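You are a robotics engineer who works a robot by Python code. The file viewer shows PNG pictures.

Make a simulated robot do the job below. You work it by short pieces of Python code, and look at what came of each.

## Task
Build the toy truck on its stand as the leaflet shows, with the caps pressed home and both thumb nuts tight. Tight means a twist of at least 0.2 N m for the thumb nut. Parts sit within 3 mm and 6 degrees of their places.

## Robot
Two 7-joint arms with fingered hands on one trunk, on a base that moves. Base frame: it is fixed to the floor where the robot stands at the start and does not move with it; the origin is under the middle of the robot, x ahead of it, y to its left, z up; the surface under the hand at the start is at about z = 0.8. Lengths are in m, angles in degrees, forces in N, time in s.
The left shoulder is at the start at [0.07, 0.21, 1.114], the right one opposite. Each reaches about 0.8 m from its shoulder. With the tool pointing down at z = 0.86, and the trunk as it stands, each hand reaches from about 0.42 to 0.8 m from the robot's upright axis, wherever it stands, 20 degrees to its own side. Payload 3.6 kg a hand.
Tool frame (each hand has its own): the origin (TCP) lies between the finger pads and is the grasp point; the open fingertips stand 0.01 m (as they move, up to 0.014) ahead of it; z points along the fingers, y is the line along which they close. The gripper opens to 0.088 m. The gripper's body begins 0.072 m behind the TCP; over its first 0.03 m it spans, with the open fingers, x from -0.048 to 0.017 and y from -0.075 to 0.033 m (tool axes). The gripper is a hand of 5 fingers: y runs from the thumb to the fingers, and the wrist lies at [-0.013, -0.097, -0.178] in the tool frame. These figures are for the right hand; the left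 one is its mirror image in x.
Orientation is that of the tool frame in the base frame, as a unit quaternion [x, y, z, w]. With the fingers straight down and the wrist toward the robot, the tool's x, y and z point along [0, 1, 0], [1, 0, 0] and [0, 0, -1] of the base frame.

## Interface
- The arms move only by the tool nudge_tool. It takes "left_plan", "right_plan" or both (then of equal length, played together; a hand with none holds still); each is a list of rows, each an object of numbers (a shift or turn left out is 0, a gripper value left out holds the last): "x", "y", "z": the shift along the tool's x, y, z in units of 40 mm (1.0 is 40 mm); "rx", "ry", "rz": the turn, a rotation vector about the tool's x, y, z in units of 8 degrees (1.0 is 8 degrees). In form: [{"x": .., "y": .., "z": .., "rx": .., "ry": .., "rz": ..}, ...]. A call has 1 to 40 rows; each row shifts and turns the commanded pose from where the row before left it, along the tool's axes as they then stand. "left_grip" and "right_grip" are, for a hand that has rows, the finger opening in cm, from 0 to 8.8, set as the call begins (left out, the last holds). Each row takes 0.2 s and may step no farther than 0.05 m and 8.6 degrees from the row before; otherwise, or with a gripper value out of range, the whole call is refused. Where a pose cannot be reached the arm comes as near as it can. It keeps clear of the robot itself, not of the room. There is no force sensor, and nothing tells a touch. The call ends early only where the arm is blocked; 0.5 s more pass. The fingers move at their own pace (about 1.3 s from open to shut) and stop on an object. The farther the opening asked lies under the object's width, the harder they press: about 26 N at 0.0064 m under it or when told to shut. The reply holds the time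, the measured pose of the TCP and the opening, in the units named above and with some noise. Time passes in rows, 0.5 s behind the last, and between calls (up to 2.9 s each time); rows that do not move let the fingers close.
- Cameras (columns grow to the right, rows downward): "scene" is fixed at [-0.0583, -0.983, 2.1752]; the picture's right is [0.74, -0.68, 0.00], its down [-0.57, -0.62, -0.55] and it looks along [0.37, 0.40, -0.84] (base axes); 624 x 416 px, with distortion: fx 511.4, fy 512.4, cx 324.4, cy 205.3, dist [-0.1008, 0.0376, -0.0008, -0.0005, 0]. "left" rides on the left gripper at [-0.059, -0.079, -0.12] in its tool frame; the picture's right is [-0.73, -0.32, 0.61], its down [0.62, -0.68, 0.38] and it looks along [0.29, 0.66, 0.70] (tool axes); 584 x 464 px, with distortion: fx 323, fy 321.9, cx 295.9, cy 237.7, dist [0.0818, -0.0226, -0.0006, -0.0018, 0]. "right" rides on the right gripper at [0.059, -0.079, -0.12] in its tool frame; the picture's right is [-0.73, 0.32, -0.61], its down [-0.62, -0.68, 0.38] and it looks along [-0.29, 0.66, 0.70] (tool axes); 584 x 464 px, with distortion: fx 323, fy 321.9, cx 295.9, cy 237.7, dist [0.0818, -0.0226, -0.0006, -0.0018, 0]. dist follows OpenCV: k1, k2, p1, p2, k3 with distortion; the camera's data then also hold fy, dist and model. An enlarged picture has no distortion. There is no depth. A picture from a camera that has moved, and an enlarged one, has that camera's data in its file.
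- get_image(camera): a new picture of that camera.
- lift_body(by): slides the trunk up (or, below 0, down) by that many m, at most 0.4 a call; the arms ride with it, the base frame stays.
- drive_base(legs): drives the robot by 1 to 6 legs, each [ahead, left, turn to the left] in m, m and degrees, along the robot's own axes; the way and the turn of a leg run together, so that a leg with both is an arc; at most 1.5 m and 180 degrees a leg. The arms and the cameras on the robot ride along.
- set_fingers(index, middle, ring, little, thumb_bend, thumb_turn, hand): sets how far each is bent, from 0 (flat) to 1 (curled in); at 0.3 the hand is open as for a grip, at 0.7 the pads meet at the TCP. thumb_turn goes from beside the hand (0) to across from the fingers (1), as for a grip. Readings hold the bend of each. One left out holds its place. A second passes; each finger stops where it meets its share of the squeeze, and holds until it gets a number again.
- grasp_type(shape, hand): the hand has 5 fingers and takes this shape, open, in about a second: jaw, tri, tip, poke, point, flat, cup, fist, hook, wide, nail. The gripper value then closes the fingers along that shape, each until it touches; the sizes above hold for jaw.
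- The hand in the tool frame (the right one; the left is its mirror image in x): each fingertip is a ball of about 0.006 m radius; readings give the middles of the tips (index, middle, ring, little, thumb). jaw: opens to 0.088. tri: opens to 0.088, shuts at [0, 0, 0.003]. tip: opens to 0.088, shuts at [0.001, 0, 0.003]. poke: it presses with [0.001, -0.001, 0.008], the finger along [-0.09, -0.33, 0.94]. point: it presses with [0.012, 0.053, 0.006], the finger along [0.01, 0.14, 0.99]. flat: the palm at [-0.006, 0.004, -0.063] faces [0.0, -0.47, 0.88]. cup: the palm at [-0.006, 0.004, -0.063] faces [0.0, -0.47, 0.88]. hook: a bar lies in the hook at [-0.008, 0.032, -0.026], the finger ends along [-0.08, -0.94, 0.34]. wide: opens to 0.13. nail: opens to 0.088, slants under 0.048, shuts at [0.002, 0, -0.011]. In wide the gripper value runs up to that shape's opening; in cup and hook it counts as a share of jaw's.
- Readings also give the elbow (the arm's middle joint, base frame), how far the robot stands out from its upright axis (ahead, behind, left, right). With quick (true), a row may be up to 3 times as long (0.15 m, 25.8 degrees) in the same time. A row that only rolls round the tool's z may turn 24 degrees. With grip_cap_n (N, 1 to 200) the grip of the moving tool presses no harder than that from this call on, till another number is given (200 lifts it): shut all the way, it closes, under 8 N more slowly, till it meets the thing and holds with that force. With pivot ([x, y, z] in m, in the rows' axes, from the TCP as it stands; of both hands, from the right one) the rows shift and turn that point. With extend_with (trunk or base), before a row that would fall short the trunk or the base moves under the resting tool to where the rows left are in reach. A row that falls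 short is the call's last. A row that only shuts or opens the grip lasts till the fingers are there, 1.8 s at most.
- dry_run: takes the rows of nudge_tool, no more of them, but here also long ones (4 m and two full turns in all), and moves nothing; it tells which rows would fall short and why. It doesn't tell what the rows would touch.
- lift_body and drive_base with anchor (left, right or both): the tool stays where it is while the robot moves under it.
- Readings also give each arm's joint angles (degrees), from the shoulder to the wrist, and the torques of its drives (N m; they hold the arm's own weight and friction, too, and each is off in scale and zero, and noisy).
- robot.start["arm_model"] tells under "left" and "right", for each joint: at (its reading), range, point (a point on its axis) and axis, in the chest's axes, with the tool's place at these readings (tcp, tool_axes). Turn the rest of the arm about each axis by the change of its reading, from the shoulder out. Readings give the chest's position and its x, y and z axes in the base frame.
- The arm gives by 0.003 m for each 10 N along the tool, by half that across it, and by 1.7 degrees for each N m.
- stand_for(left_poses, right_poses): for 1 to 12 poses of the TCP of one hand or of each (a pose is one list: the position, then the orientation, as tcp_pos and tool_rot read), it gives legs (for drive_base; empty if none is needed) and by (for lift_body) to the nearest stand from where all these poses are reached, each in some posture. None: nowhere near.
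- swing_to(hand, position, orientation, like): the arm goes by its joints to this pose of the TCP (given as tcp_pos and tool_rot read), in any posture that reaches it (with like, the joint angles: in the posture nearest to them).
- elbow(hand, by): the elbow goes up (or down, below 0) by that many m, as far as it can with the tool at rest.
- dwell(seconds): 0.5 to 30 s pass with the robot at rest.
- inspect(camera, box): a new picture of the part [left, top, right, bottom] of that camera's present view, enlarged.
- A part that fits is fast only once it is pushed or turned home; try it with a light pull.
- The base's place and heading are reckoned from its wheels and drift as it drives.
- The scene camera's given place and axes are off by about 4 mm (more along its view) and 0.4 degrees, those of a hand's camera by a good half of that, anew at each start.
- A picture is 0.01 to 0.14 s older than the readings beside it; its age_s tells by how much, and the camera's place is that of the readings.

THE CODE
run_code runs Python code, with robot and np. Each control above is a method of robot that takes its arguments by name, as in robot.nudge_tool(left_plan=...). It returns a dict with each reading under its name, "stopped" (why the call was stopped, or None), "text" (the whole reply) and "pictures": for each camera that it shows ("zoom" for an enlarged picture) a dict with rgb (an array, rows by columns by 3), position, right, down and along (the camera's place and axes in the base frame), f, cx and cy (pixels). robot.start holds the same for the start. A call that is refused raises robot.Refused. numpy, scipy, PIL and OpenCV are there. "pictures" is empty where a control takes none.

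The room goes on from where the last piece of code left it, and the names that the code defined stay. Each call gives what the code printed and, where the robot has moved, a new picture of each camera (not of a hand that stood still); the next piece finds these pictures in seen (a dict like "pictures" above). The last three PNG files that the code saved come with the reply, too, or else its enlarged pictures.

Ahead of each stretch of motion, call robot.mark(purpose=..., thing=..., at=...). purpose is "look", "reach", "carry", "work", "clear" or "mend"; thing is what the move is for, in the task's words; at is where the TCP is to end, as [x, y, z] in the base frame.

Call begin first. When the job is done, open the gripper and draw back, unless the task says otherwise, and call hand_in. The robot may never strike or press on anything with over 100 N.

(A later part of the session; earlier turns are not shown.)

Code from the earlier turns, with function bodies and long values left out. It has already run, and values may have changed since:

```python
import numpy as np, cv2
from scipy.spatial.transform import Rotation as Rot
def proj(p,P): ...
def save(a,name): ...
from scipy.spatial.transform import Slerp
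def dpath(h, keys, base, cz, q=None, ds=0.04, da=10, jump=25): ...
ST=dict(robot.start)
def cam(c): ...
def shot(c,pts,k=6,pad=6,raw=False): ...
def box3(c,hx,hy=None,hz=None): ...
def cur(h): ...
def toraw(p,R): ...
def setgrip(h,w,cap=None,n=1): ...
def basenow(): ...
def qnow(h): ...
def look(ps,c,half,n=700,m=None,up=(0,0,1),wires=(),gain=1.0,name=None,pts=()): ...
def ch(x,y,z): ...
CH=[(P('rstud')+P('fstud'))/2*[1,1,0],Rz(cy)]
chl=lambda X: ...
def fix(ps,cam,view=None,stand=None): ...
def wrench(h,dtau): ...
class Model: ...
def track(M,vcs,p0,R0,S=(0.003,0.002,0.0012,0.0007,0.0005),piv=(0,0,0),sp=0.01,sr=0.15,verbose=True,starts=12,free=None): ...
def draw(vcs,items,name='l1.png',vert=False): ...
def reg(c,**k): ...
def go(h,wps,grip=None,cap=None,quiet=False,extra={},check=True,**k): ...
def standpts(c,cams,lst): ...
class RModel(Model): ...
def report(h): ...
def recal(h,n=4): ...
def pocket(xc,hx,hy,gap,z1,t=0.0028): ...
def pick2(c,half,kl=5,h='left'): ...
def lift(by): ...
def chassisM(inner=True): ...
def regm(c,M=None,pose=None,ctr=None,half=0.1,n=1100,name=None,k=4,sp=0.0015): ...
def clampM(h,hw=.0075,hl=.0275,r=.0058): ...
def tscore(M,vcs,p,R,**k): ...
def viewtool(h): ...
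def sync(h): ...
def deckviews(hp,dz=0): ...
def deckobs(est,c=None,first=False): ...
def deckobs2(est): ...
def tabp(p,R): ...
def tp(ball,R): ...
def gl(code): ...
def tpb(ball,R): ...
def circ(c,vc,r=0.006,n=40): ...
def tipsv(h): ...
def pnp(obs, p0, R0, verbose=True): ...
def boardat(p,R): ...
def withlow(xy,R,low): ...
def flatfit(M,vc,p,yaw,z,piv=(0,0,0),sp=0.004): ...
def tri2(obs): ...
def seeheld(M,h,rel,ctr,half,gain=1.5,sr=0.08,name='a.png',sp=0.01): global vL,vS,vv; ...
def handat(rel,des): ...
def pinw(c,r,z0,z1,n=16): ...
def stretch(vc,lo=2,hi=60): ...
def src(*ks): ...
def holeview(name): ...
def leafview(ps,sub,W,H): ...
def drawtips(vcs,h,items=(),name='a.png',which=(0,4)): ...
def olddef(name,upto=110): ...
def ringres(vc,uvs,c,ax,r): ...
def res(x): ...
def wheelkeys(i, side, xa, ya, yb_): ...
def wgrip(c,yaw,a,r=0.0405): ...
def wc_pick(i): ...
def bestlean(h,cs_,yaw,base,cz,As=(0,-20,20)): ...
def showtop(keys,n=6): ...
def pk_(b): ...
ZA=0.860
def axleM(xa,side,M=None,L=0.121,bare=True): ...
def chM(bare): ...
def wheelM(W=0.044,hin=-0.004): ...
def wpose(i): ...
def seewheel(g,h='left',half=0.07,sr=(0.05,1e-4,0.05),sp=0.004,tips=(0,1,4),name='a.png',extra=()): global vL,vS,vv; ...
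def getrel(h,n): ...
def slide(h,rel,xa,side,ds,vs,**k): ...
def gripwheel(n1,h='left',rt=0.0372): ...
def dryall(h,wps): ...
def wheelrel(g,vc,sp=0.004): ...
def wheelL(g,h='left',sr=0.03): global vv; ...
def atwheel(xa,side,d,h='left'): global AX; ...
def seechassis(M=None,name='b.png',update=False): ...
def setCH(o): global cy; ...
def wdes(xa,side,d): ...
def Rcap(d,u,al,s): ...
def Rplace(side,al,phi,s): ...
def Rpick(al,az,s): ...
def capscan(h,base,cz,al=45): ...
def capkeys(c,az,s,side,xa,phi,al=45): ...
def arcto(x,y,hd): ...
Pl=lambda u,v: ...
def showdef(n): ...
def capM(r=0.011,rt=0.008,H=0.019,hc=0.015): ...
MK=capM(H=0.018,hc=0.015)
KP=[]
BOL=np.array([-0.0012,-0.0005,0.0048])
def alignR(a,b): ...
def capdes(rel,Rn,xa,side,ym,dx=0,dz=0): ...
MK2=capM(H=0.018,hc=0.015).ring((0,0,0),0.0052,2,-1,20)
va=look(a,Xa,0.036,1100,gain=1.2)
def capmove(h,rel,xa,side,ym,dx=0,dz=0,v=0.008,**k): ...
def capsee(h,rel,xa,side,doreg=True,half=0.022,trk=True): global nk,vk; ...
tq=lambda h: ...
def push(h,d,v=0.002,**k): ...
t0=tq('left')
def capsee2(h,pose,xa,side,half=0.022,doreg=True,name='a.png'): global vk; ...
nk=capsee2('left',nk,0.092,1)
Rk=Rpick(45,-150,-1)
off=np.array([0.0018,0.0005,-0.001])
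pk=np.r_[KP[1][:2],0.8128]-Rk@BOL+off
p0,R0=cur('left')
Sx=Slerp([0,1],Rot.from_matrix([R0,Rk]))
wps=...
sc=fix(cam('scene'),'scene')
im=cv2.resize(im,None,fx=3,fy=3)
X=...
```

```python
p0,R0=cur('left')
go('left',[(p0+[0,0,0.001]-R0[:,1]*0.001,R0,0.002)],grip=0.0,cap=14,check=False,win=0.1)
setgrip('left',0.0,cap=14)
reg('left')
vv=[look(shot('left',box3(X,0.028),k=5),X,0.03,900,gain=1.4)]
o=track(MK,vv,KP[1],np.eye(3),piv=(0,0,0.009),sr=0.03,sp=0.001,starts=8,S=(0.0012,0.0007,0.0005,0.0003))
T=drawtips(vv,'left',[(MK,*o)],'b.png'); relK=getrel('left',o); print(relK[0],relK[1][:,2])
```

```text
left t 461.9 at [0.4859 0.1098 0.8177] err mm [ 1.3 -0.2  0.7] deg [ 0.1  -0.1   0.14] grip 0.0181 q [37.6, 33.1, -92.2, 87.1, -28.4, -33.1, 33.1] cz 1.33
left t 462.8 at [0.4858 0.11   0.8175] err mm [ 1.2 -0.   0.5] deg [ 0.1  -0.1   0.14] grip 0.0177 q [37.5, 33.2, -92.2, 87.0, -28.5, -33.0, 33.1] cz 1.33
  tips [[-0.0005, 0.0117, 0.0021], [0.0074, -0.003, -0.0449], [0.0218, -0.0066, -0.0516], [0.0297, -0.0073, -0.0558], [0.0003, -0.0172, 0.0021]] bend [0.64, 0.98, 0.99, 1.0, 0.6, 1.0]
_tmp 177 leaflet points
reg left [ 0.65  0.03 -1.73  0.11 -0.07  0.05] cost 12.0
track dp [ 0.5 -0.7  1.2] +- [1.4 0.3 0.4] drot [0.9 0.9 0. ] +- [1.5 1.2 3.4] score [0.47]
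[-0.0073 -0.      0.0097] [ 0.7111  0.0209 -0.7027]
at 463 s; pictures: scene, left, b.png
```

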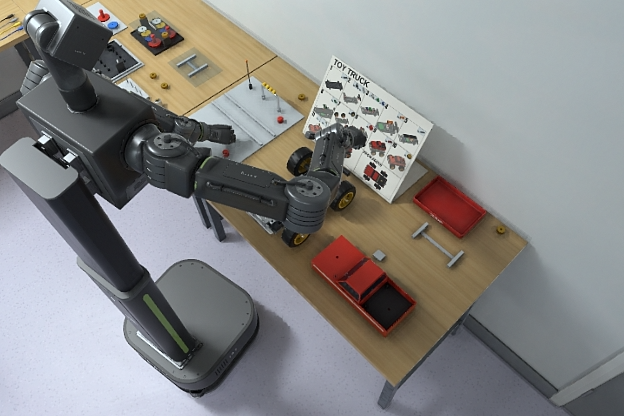

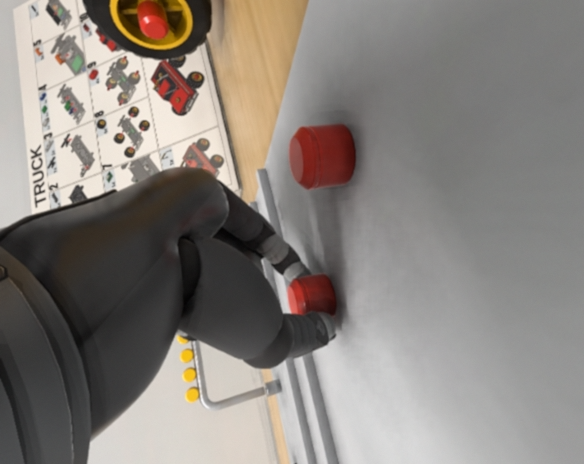

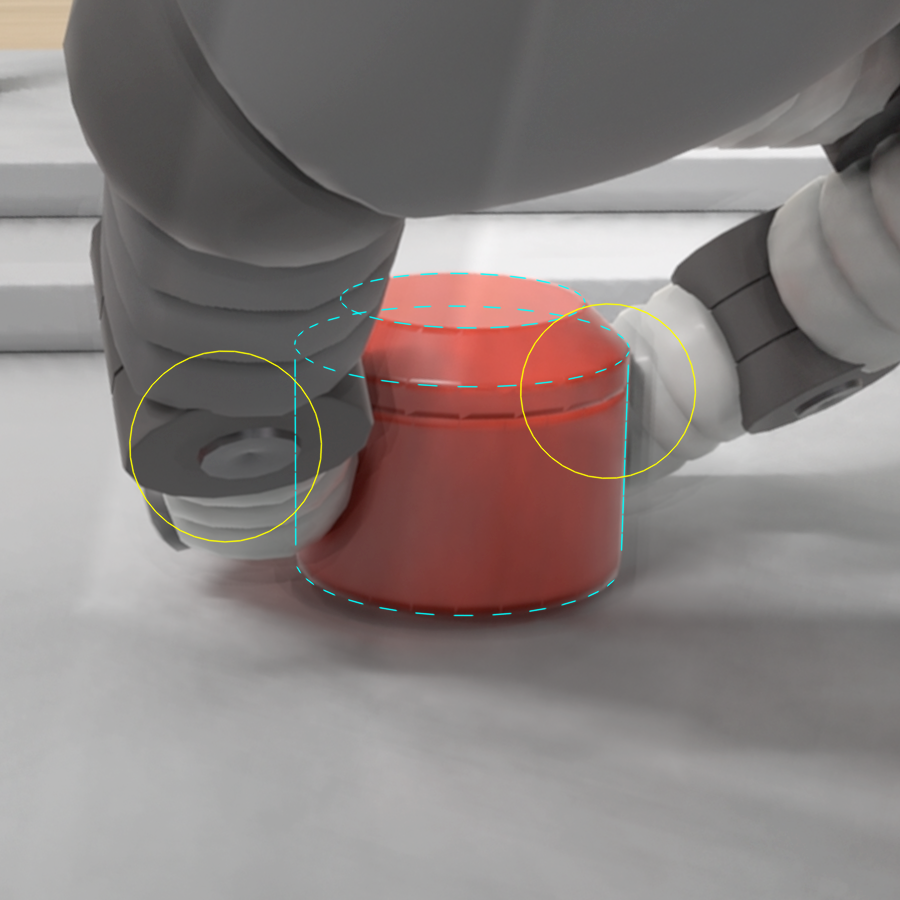

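```python
Rn=Rplace(1,45,15,-1)
pf,Rf=capdes(relK,Rn,-0.092,1,0.126)
pm=np.array([0.452,0.0,0.895])
p0,R0=cur('left')
wps=[(p0+[0,0,0.03],R0,0.012),(pm,Rf,0.035)]
ok=dryall('left',wps+[(pf+[0,0.025,0.005],Rf),(pf,Rf),(pf+[0,-0.025,0],Rf)])
if ok:
    robot.mark(purpose='carry',thing='second red cap',at=[float(v) for v in toraw(*capdes(relK,Rn,-0.092,1,0.109))[0]])
    go('left',wps)
    reg('left'); print('viewtool',viewtool('left'),cur('left')[0])
    g=(viewtool('left')+cur('left')[1]@relK[0],cur('left')[1]@relK[1]); Xc=g[0]+g[1][:,2]*0.008
    a,b=pick2(Xc,0.025,kl=6); vk=[look(a,Xc,0.018,700,gain=1.3),look(b,Xc,0.018,700,gain=1.6)]
    nk=track(MK2,vk,*g,piv=(0,0,0.005),sr=0.05,sp=0.002,starts=12,S=(0.002,0.0012,0.0007,0.0005,0.0003))
    draw(vk,[(MK2,*nk)],'a.png'); print(getrel('left',nk)[0],CH[1].T@nk[1][:,2])
```

```text
22 rows: every row is in reach | left fingertips at the last pose, as now bent (base frame): [[0.4, -0.158, 0.863], [0.376, -0.119, 0.888], [0.375, -0.106, 0.881], [0.374, -0.096, 0.878], [0.372, -0.158, 0.856]]
left t 466.9 at [0.4526 0.0001 0.8952] err mm [0.6 0.1 0.2] deg [ 0.02 -0.11 -0.27] grip 0.017 q [15.2, 31.8, -59.9, 96.4, 2.4, -11.7, 76.5] cz 1.3314
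_tmp 239 leaflet points
reg left [-0.91  2.7  -1.57 -0.16  0.01  0.02] cost 24.7
viewtool [ 0.4507 -0.      0.8939] [ 0.452 -0.     0.895]
track dp [-0.6 -0.1  0.9] +- [0.2 0.2 0.2] drot [0.8 0.  0.4] +- [1.  5.7 1. ] score [0.48 0.67]
[-0.0081 -0.0004  0.009 ] [-0.0065  0.9999  0.014 ]
at 467 s; pictures: scene, left, a.png
```

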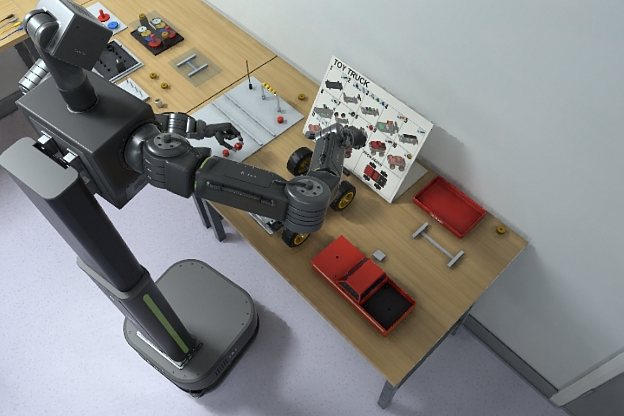

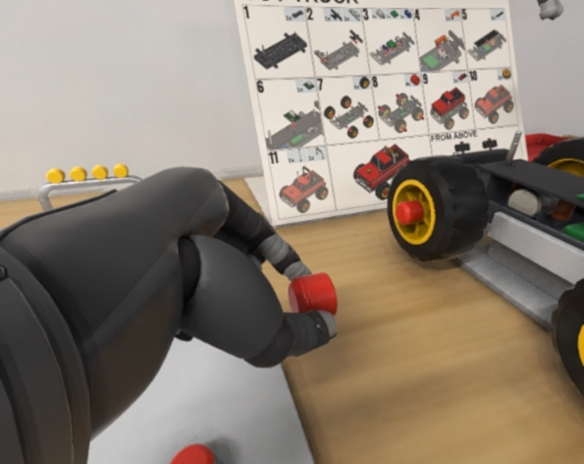

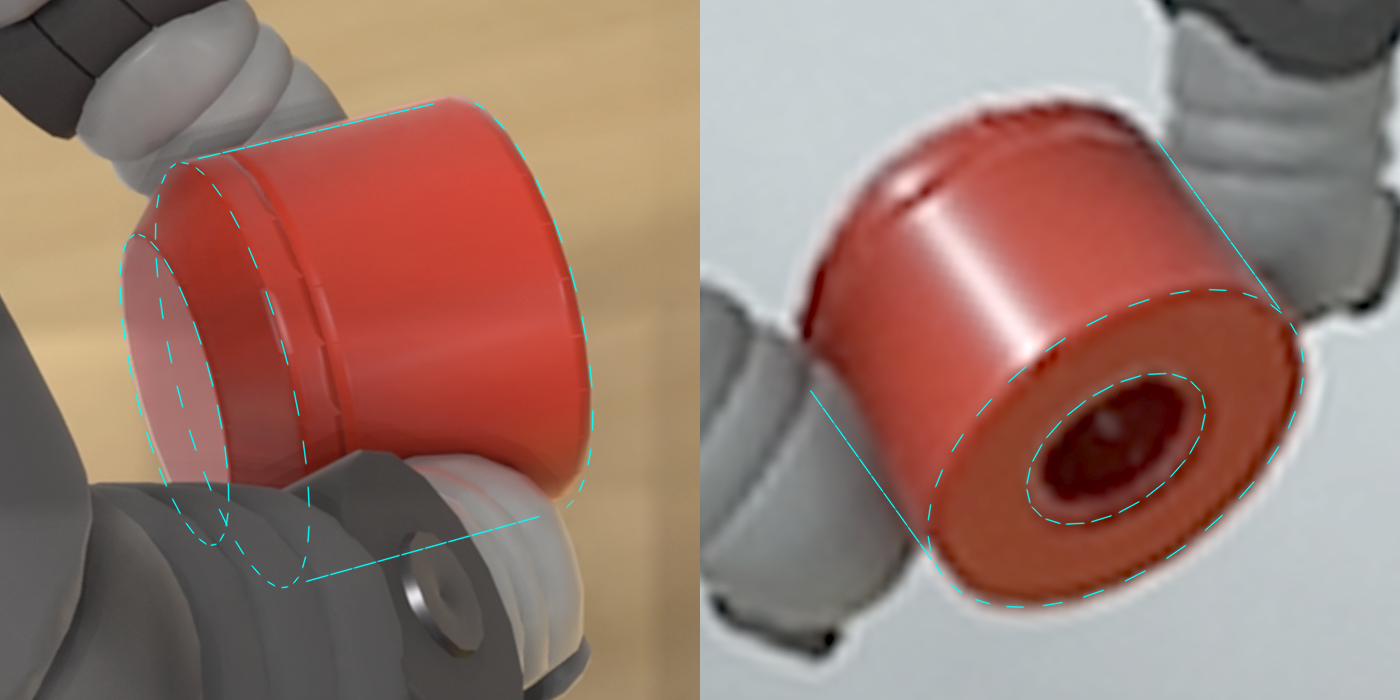

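```python
relK=getrel('left',nk)
off=cur('left')[0]-viewtool('left')
pf,Rf=capdes(relK,Rn,-0.092,1,0.1255,dz=-0.0003); pf=pf+off
go('left',[(pf+[0.003,0.03,0.003],Rf,0.03),(pf,Rf,0.008)])
nk=capsee('left',relK,-0.092,1)
def axsee(h,xa,side,half=0.036,name='b.png',fit=True):
    global va
    Xa=ch(xa,side*0.115,ZA); va=look(shot(h,box3(Xa,half),k=6),Xa,half,1100,gain=1.2)
    MA=Model().tube((xa,side*0.111,ZA),(xa,side*0.119,ZA),0.004,10).ring((xa,side*0.1197,ZA),0.004,1,side,16,True)
    MR=Model().ring((xa,side*0.1145,ZA-0.0003),0.031,1,side,60).ring((xa,side*0.1145,ZA-0.0003),0.0266,1,side,60)
    o=CH
    if fit:
        o=track(MR,[va],*CH,piv=(xa,side*0.1145,ZA),sp=0.002,sr=0.01,starts=8,S=(0.002,0.0012,0.0007,0.0005,0.0003))
        print('rim centre',np.round(chl(o[0]+o[1]@np.array([xa,side*0.1145,ZA-0.0003])),4))
    draw([va],[(MA,*CH),(MR,*o)],name)
va_old=va
axsee('left',-0.092,1)
```

```text
left t 469.2 at [ 0.3918 -0.1317  0.8624] err mm [ 1.1 -0.9  0.5] deg [0.21 0.25 0.23] grip 0.017 q [-2.2, 11.0, -53.6, 90.6, -14.0, -13.8, 68.8] cz 1.3317
_tmp 173 leaflet points
reg left [ 0.13  2.3  -2.27 -0.14  0.06  0.11] cost 26.8
by grip [-0.0918  0.1247  0.8596] [0. 1. 0.]
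track dp [-0.2  0.4 -0.5] +- [0.6 0.2 0.5] drot [-1.3 -0.  -0.6] +- [1.4 5.7 1.4] score [0.49]
tracked [-0.092   0.1252  0.8594] [ 0.011  1.    -0.022]
track dp [ 0.3  0.7 -0.3] +- [0.5 0.3 0.5] drot [0.3 0.  0. ] +- [0.3 1.1 0.3] score [0.75]
rim centre [-0.0917  0.1152  0.8594]
at 469 s; pictures: scene, left, a.png, b.png
```

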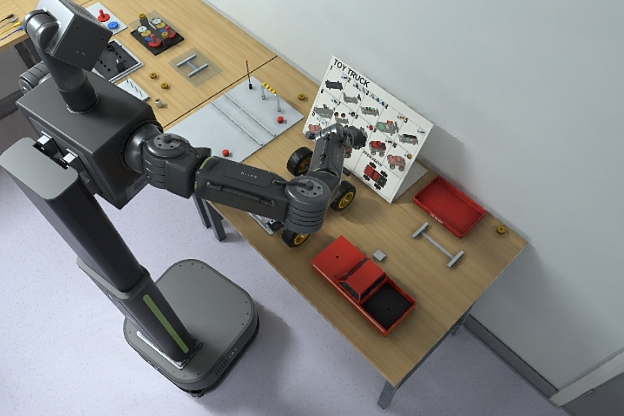

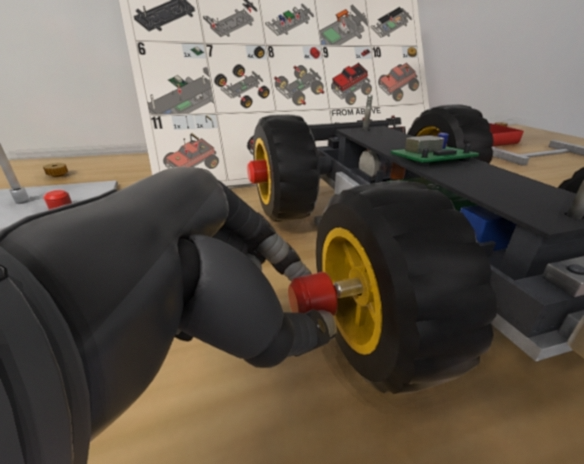

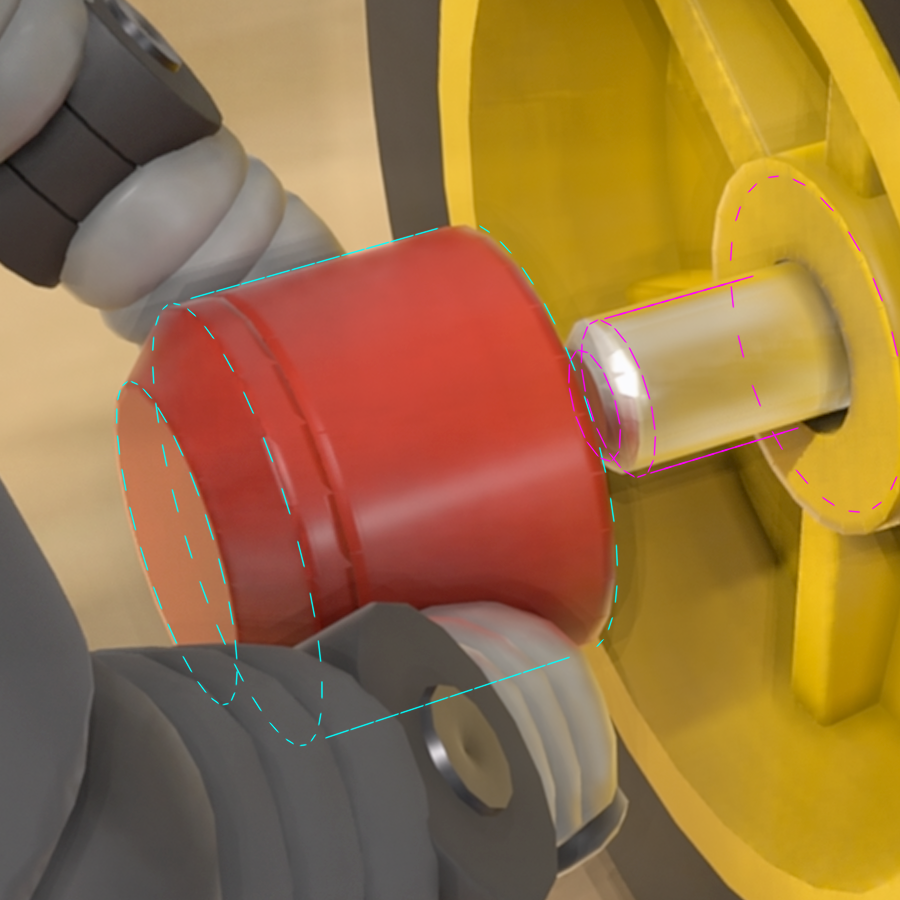

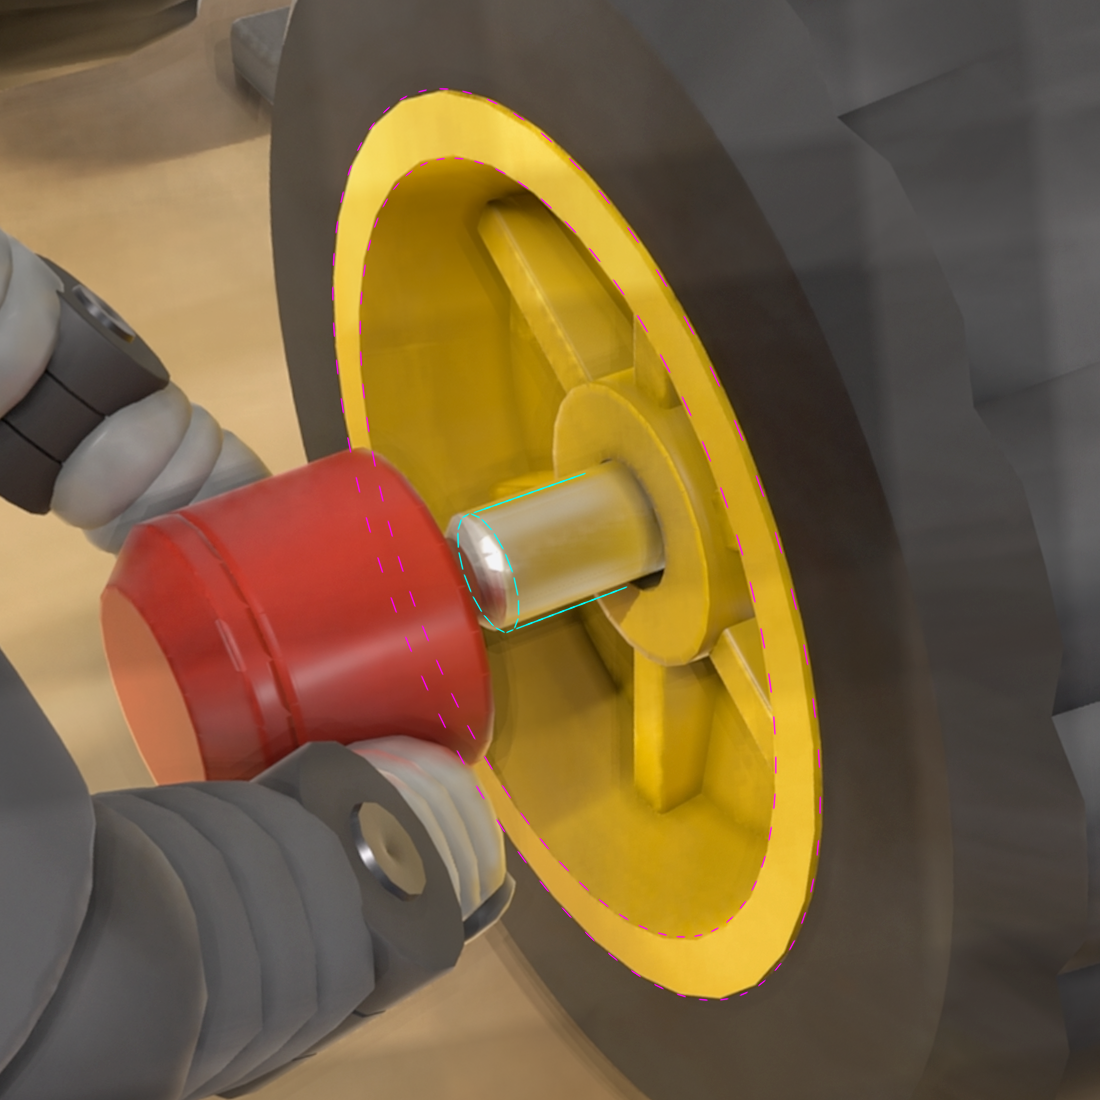

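```python
relK=getrel('left',nk)
t0=tq('left')
robot.mark(purpose='work',thing='second red cap onto the front axle',at=[float(v) for v in toraw(*capdes(relK,Rn,-0.092,1,0.109))[0]])
off=cur('left')[0]-viewtool('left')
p1,R1=capdes(relK,cur('left')[1],-0.092,1,0.1235,dz=-0.0002,dx=0.0002); p2,_=capdes(relK,cur('left')[1],-0.092,1,0.115,dz=-0.0002,dx=0.0002)
go('left',[(p1+off,R1,0.0015,1),(p2+off,R1,0.003)],win=1.0)
print('force',wrench('left',tq('left')-t0),np.round(tq('left')-t0,2))
nk=capsee('left',relK,-0.092,1)
```

```text
left t 470.6 at [ 0.3924 -0.14    0.8634] err mm [1.4 1.  0.4] deg [-0.05  0.2   0.  ] grip 0.0169 q [-2.4, 9.6, -54.1, 90.8, -18.2, -16.0, 71.2] cz 1.3315
force [ 0.3 -1.2  1. ] [ 0.21 -1.04 -0.73  0.86 -0.08  0.24  0.06]
_tmp 172 leaflet points
reg left [ 0.66  1.6  -1.11 -0.09  0.09  0.  ] cost 12.1
by grip [-0.0922  0.1173  0.8612] [-0.  1.  0.]
track dp [ 0.2 -0.1  0.2] +- [0.6 0.2 0.5] drot [ 2.1  0.  -0.7] +- [1.4 5.7 1.4] score [0.51]
tracked [-0.0921  0.1172  0.8611] [0.012 0.999 0.036]
at 471 s; pictures: scene, left, a.png
```

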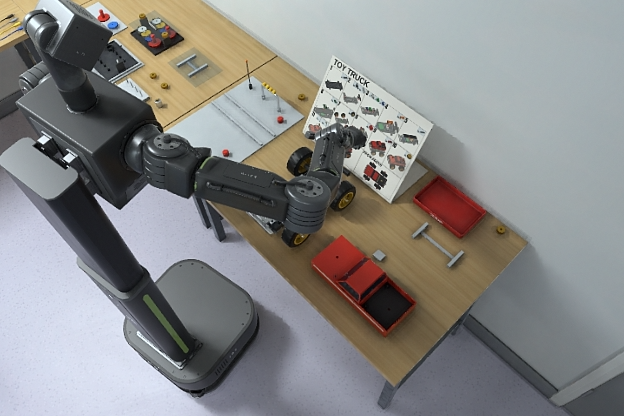

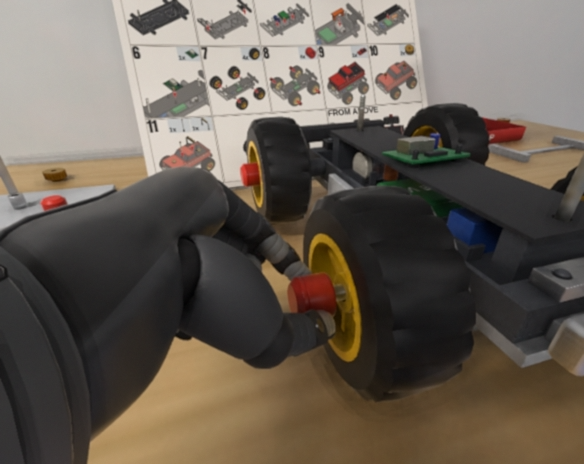

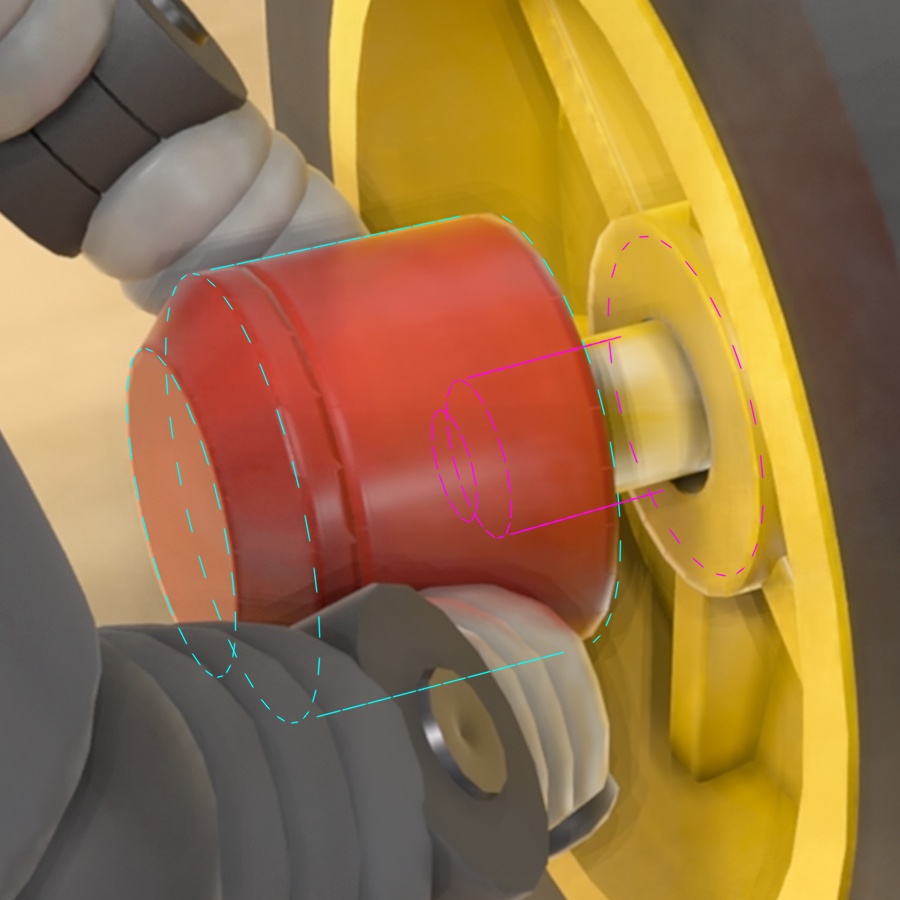

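```python
def capstate(h,pose,xa,side,name='a.png',half=0.036):
    global va
    reg(h)
    Xa=ch(xa,side*0.118,ZA); va=look(shot(h,box3(Xa,half),k=6),Xa,half,1100,gain=1.2)
    MR=Model().ring((xa,side*0.1145,ZA-0.0003),0.031,1,side,60).ring((xa,side*0.1145,ZA-0.0003),0.0266,1,side,60)
    o=track(MR,[va],*CH,piv=(xa,side*0.1145,ZA),sp=[0.0003,0.002,0.0003],sr=0.005,starts=8,S=(0.002,0.0012,0.0007,0.0005,0.0003),verbose=False)
    yr=chl(o[0]+o[1]@np.array([xa,side*0.1145,ZA-0.0003]))
    Mt=Model().ring((0,0,0.018),0.008,2,1,28).ring((0,0,0.015),0.011,2,1,28).tube((0,0,0.004),(0,0,0.014),0.011,10)
    Rc=alignR(pose[1][:,2],CH[1][:,1]*side)@pose[1]; pc=ch(xa,chl(pose[0])[1],ZA+0.0002)
    best=None
    n=track(Mt,[va],pc,Rc,piv=(0,0,0.009),sr=0.015,sp=[0.0003,0.003,0.0003],starts=14,S=(0.002,0.0012,0.0007,0.0005,0.0003),verbose=False)
    ye=chl(n[0]+n[1][:,2]*0.018)
    print('rim',np.round(yr,4),'cap end',np.round(ye,4),'axis',np.round(CH[1].T@n[1][:,2],3),'sticks out %.1f'%(side*(ye[1]-yr[1])*1e3),'| hand',np.round(chl(viewtool(h)),4),'cmd',np.round(chl(cur(h)[0]),4))
    draw([va],[(MK,*n),(MR,*o)],name); return n
def gripose(h,rel): return viewtool(h)+cur(h)[1]@rel[0],cur(h)[1]@rel[1]
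push('left',[0,-0.008,-0.0006],v=0.003)
print('force',wrench('left',tq('left')-t0),np.round(tq('left')-t0,2))
reg('left'); nk=capstate('left',gripose('left',relK),-0.092,1)
```

```text
left t 472.0 at [ 0.3919 -0.1489  0.8634] err mm [0.8 0.1 1. ] deg [-0.15  0.09 -0.06] grip 0.0169 q [-2.7, 8.0, -54.0, 89.7, -19.0, -15.9, 70.8] cz 1.3315
force [-1.8 -0.7  2.2] [-0.81 -1.4  -0.99  1.27 -0.03  0.32  0.1 ]
_tmp 171 leaflet points
reg left [ 0.18  1.26 -1.1  -0.09  0.    0.06] cost 9.8
rim [-0.0919  0.1156  0.8596] cap end [-0.0918  0.1268  0.8604] axis [ 0.005  1.    -0.004] sticks out 11.2 | hand [-0.0918  0.1208  0.8613] cmd [-0.0906  0.1194  0.8624]
at 472 s; pictures: scene, left, a.png
```

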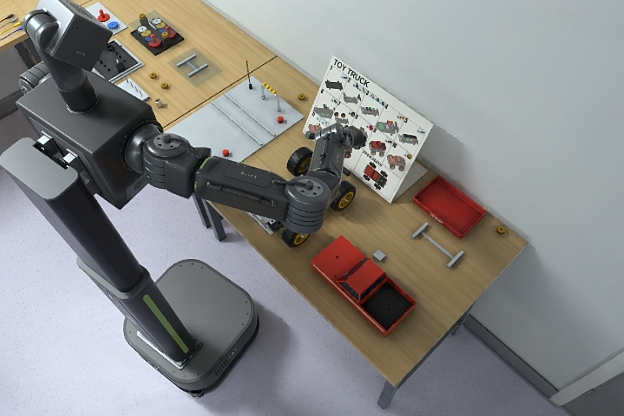

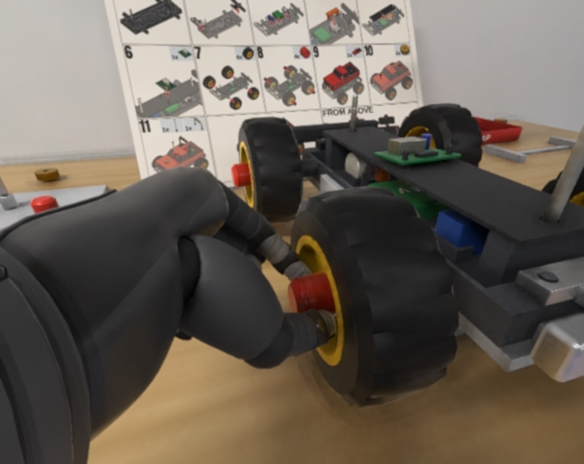

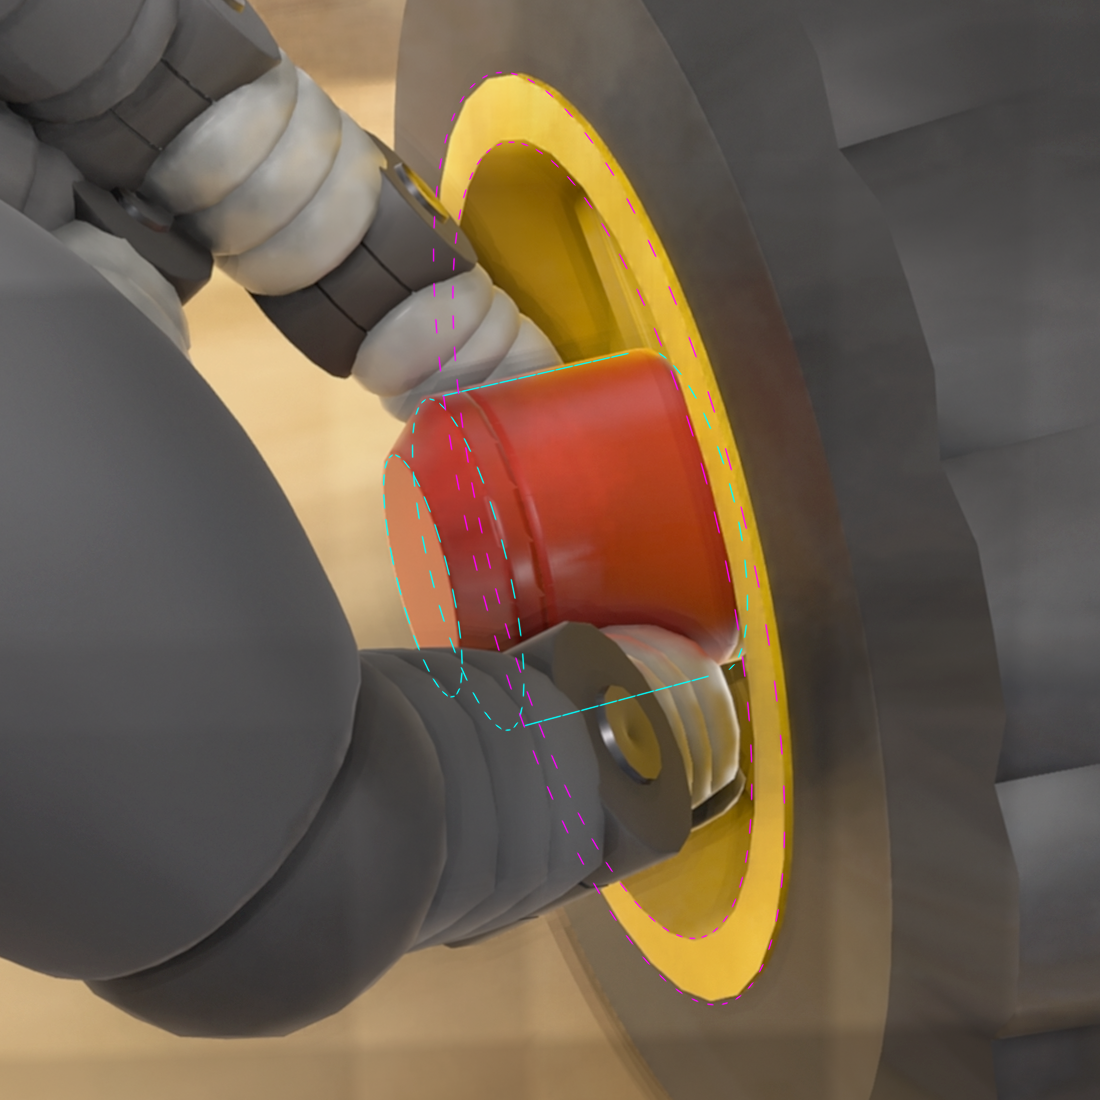

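```python
push('left',[0,-0.009,0],v=0.002,cap=20)
print('force',wrench('left',tq('left')-t0),np.round(tq('left')-t0,2))
nk=capstate('left',nk,-0.092,1)
```

```text
left t 473.7 at [ 0.3902 -0.1512  0.8639] err mm [-1.   6.8  1.5] deg [0.15 0.03 0.27] grip 0.0156 q [-3.1, 7.1, -53.7, 89.3, -19.6, -16.3, 70.4] cz 1.3307
force [  1.1 -13.5   0.3] [-1.85 -6.75 -3.93  1.65  0.37  1.53  0.29]
_tmp 171 leaflet points
reg left [ 0.14  2.3  -2.04 -0.12  0.04  0.12] cost 24.2
rim [-0.0921  0.1141  0.8597] cap end [-0.0919  0.1264  0.8602] axis [ 0.005  1.    -0.004] sticks out 12.3 | hand [-0.093   0.1173  0.8621] cmd [-0.0906  0.1104  0.8624]
at 474 s; pictures: scene, a.png
```

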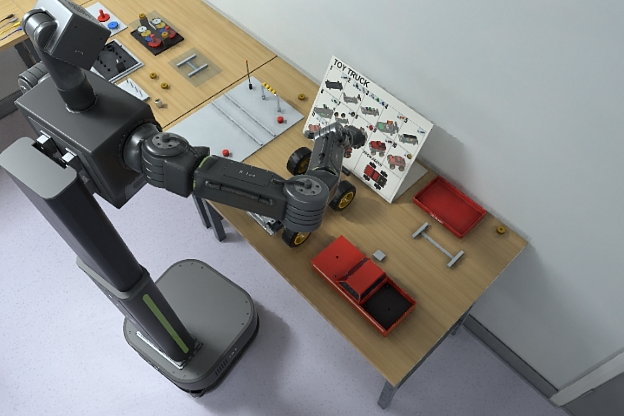

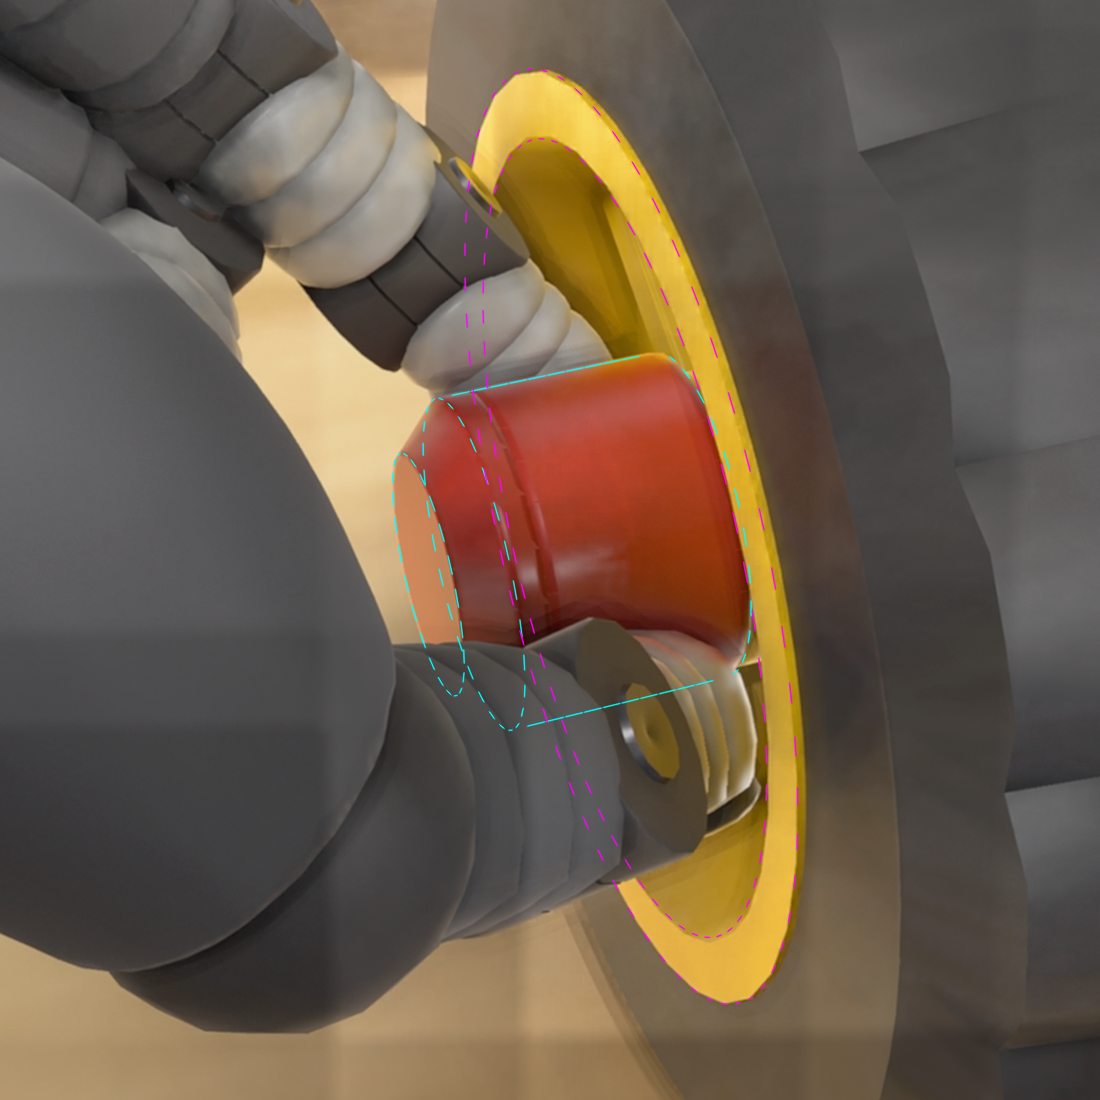

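```python
push('left',[0,0.0145,0],v=0.004)
print('force',wrench('left',tq('left')-t0),np.round(tq('left')-t0,2))
nk=capstate('left',nk,-0.092,1)
```

```text
left t 475.2 at [ 0.3919 -0.1455  0.8625] err mm [ 0.8 -2.   0.1] deg [ 0.04 -0.08 -0.05] grip 0.0155 q [-2.6, 8.6, -53.9, 89.8, -18.4, -15.5, 70.6] cz 1.3316
force [-0.5  3.6  2.5] [ 1.06  0.77  0.83  0.92 -0.11 -0.06  0.1 ]
_tmp 170 leaflet points
reg left [-0.23  2.09 -2.36 -0.11 -0.    0.12] cost 24.4
rim [-0.0918  0.1152  0.8598] cap end [-0.0919  0.1281  0.8602] axis [ 0.005  1.    -0.003] sticks out 12.9 | hand [-0.0921  0.1231  0.8607] cmd [-0.0906  0.1249  0.8624]
at 475 s; pictures: scene, right, left, a.png
```

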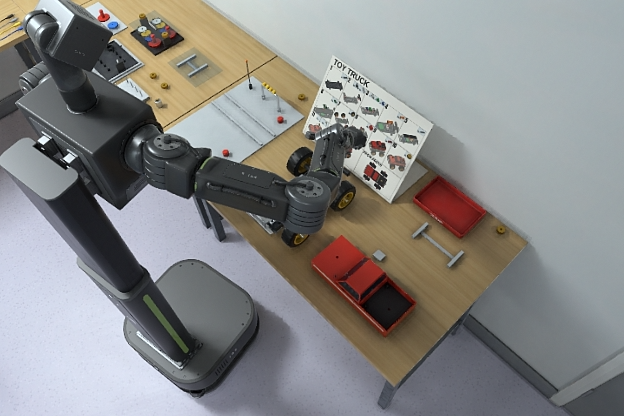

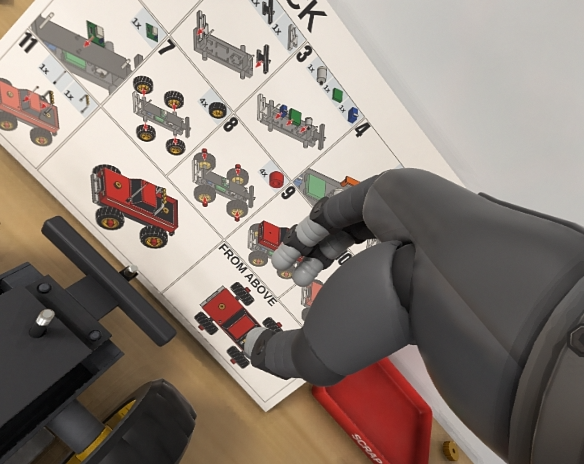

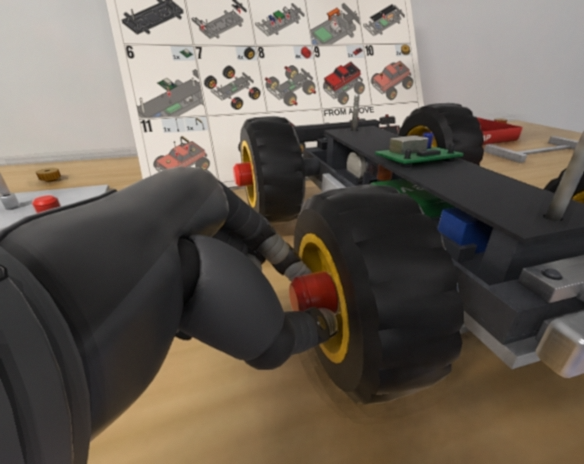

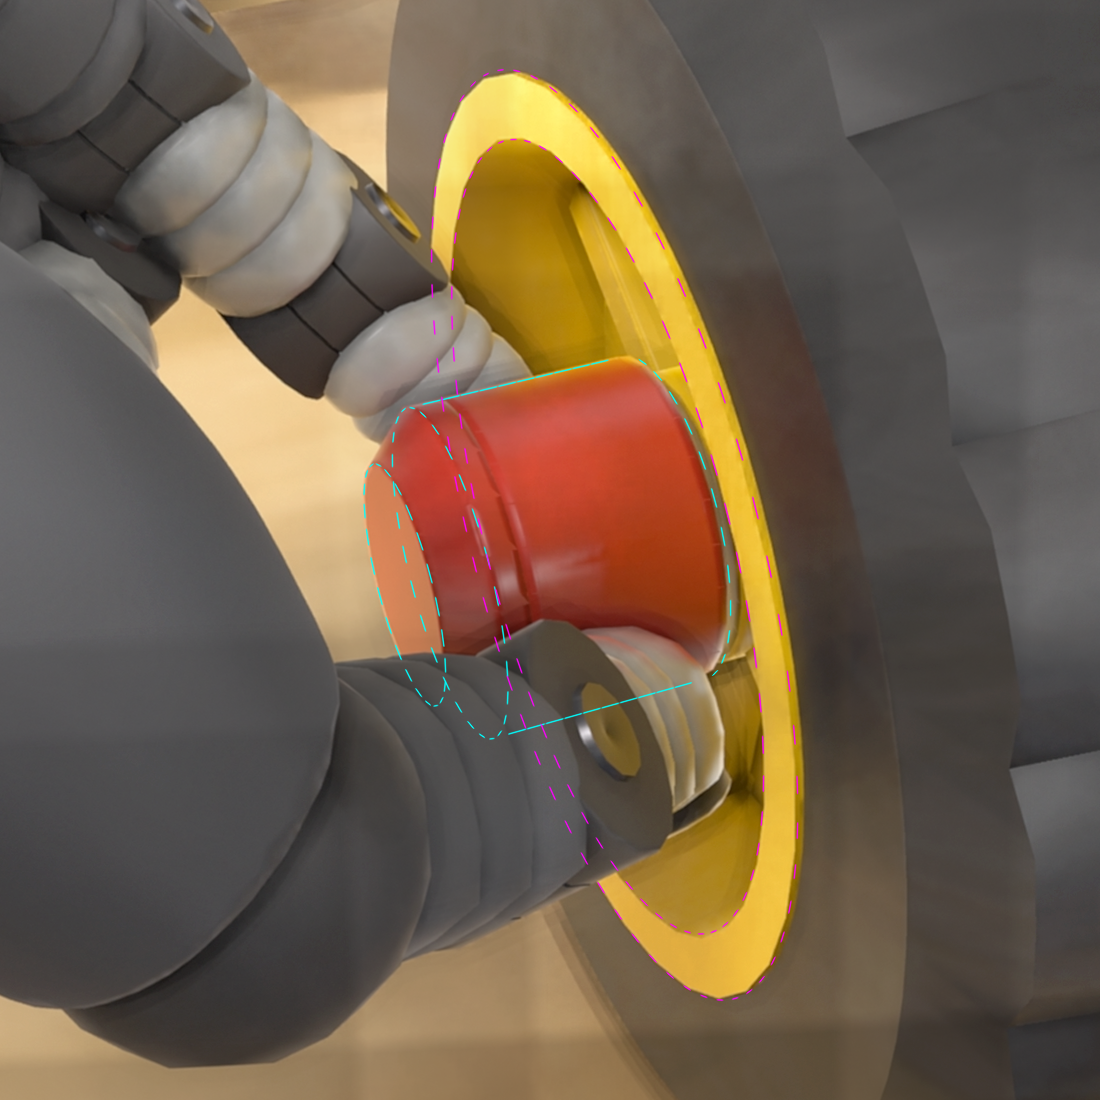

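```python
base,cz=basenow()
for ci,xa in [(3,0.092),(2,-0.092),(2,0.092),(3,-0.092)]:
  for az in [165,180,195,210,225]:
    for phi in [0,15,30]:
        ks,ang=capkeys(KP[ci][:2],az,1,-1,xa,phi)
        m,qs=dpath('right',ks,base,cz)
        if m>12: print(ci,xa,az,phi,'turn %.0f'%ang,'margin %.0f'%m, qs[1] if m>0 else qs, qs[-2] if m>0 else '')
print(np.degrees(qnow('right')).round())
```

```text
3 0.092 165 0 turn 111 margin 18 [ 49.  -6. -90.  23. -23. -13.  40.] [  7.  50. -17.  54. 127. -45. -37.]
3 0.092 165 15 turn 104 margin 18 [ 49.  -6. -90.  23. -23. -13.  40.] [  1.  42.  -2.  52. 131. -48. -58.]
3 0.092 165 30 turn 98 margin 18 [ 49.  -6. -90.  23. -23. -13.  40.] [  6.  47. -28.  44.  -2.  52.  85.]
3 0.092 180 0 turn 119 margin 21 [ 50.  -2. -95.  22.  23.   4.  -9.] [  7.  50. -17.  54. 127. -45. -37.]
3 0.092 180 15 turn 111 margin 21 [ 50.  -2. -95.  22.  23.   4.  -9.] [  1.  42.  -2.  52. 131. -48. -58.]
3 0.092 180 30 turn 104 margin 21 [ 50.  -2. -95.  22.  23.   4.  -9.] [  7.  48. -32.  44.   3.  52.  83.]
2 -0.092 165 0 turn 111 margin 18 [ 10.   8. -65.  83. -38. -46.   9.] [-37.  32.  26.  88. 106. -52. -33.]
2 -0.092 165 15 turn 104 margin 19 [ 10.   8. -65.  83. -38. -46.   9.] [-36.  27.  27.  83. 122. -52. -58.]
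2 -0.092 165 30 turn 98 margin 20 [ 10.   8. -65.  83. -38. -46.   9.] [-34.  25.  26.  75. 137. -59. -82.]
2 -0.092 180 0 turn 119 margin 21 [ 22.  17. -80.  86. -27. -38.  10.] [-37.  32.  26.  88. 106. -52. -33.]
2 -0.092 180 15 turn 111 margin 22 [ 22.  17. -80.  86. -27. -38.  10.] [-36.  27.  27.  83. 122. -52. -58.]
2 -0.092 180 30 turn 104 margin 23 [ 22.  17. -80.  86. -27. -38.  10.] [-37.  31.  18.  75. -30.  54.  91.]
2 -0.092 195 0 turn 128 margin 24 [ 25.  22. -80.  87. -12. -24.  -8.] [-37.  32.  26.  88. 106. -52. -33.]
2 -0.092 195 15 turn 119 margin 25 [ 31.  22. -88.  87. -18. -26.   5.] [-36.  27.  27.  83. -58.  52. 122.]
2 -0.092 195 30 turn 111 margin 24 [ 31.  22. -88.  87. -18. -26.   5.] [-37.  31.  18.  75. -30.  54.  91.]
2 -0.092 210 0 turn 138 margin 24 [ 32.  25. -85.  84.  25. -12. -45.] [-37.  32.  26.  88. 106. -52. -33.]
2 -0.092 210 15 turn 128 margin 25 [ 35.  25. -89.  84.  15. -11. -32.] [-36.  27.  27.  83. -58.  52. 122.]
2 -0.092 210 30 turn 119 margin 24 [ 41.  24. -98.  84.  -7. -11.  -4.] [-37.  31.  18.  75. -30.  54.  91.]
2 -0.092 225 0 turn 148 margin 30 [ 38.  25. -88.  79. -80.  16.  58.] [-19.  80. -50.  88.  44.  35.  71.]
2 -0.092 225 15 turn 138 margin 25 [ 38.  25. -88.  79. -80.  16.  58.] [-36.  27.  27.  83. -58.  52. 122.]
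2 -0.092 225 30 turn 128 margin 24 [ 38.  25. -88.  79. -80.  16.  58.] [-37.  31.  18.  75. -30.  54.  91.]
2 0.092 165 0 turn 111 margin 18 [ 10.   8. -65.  83. -38. -46.   9.] [  7.  50. -17.  54. 127. -45. -37.]
2 0.092 165 15 turn 104 margin 19 [ 10.   8. -65.  83. -38. -46.   9.] [  1.  42.  -2.  52. 131. -48. -58.]
2 0.092 165 30 turn 98 margin 20 [ 10.   8. -65.  83. -38. -46.   9.] [  6.  47. -28.  44.  -2.  52.  85.]
2 0.092 180 0 turn 119 margin 21 [ 22.  17. -80.  86. -27. -38.  10.] [  7.  50. -17.  54. 127. -45. -37.]
2 0.092 180 15 turn 111 margin 22 [ 22.  17. -80.  86. -27. -38.  10.] [  1.  42.  -2.  52. 131. -48. -58.]
2 0.092 180 30 turn 104 margin 23 [ 22.  17. -80.  86. -27. -38.  10.] [  7.  48. -32.  44.   3.  52.  83.]
2 0.092 195 0 turn 128 margin 25 [ 25.  22. -80.  87. -12. -24.  -8.] [  7.  50. -17.  54. 127. -45. -37.]
2 0.092 195 15 turn 119 margin 26 [ 31.  22. -88.  87. -18. -26.   5.] [ 15.  58. -52.  52.  10.  41.  95.]
2 0.092 195 30 turn 111 margin 28 [ 31.  22. -88.  87. -18. -26.   5.] [  6.  47. -28.  44.  -2.  52.  85.]
2 0.092 210 0 turn 138 margin 30 [ 32.  25. -85.  84.  25. -12. -45.] [  7.  50. -17.  54. 127. -45. -37.]
2 0.092 210 15 turn 128 margin 31 [ 35.  25. -89.  84.  15. -11. -32.] [ 15.  58. -52.  52.  10.  41.  95.]
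2 0.092 210 30 turn 119 margin 29 [ 35.  25. -89.  84.  15. -11. -32.] [  6.  47. -28.  44.  -2.  52.  85.]
2 0.092 225 0 turn 148 margin 36 [ 38.  25. -88.  79. -80.  16.  58.] [ 28.  62. -71.  54.   2.  37. 117.]
2 0.092 225 15 turn 138 margin 38 [ 38.  25. -88.  79. -80.  16.  58.] [ 15.  58. -52.  52.  10.  41.  95.]
2 0.092 225 30 turn 128 margin 29 [ 38.  25. -88.  79. -80.  16.  58.] [  6.  47. -28.  44.  -2.  52.  85.]
3 -0.092 165 0 turn 111 margin 18 [ 49.  -6. -90.  23. -23. -13.  40.] [-37.  32.  26.  88. 106. -52. -33.]
3 -0.092 165 15 turn 104 margin 18 [ 49.  -6. -90.  23. -23. -13.  40.] [-36.  27.  27.  83. 122. -52. -58.]
3 -0.092 165 30 turn 98 margin 18 [ 49.  -6. -90.  23. -23. -13.  40.] [-34.  25.  26.  75. 137. -59. -82.]
3 -0.092 180 0 turn 119 margin 21 [ 50.  -2. -95.  22.  23.   4.  -9.] [-37.  32.  26.  88. 106. -52. -33.]
3 -0.092 180 15 turn 111 margin 21 [ 50.  -2. -95.  22.  23.   4.  -9.] [-36.  27.  27.  83. 122. -52. -58.]
3 -0.092 180 30 turn 104 margin 21 [ 50.  -2. -95.  22.  23.   4.  -9.] [-34.  25.  26.  75. 137. -59. -82.]
[ 71.  76. -93. 103.  48. -34.  48.]
at 475 s; pictures: none, as the robot has not moved
```

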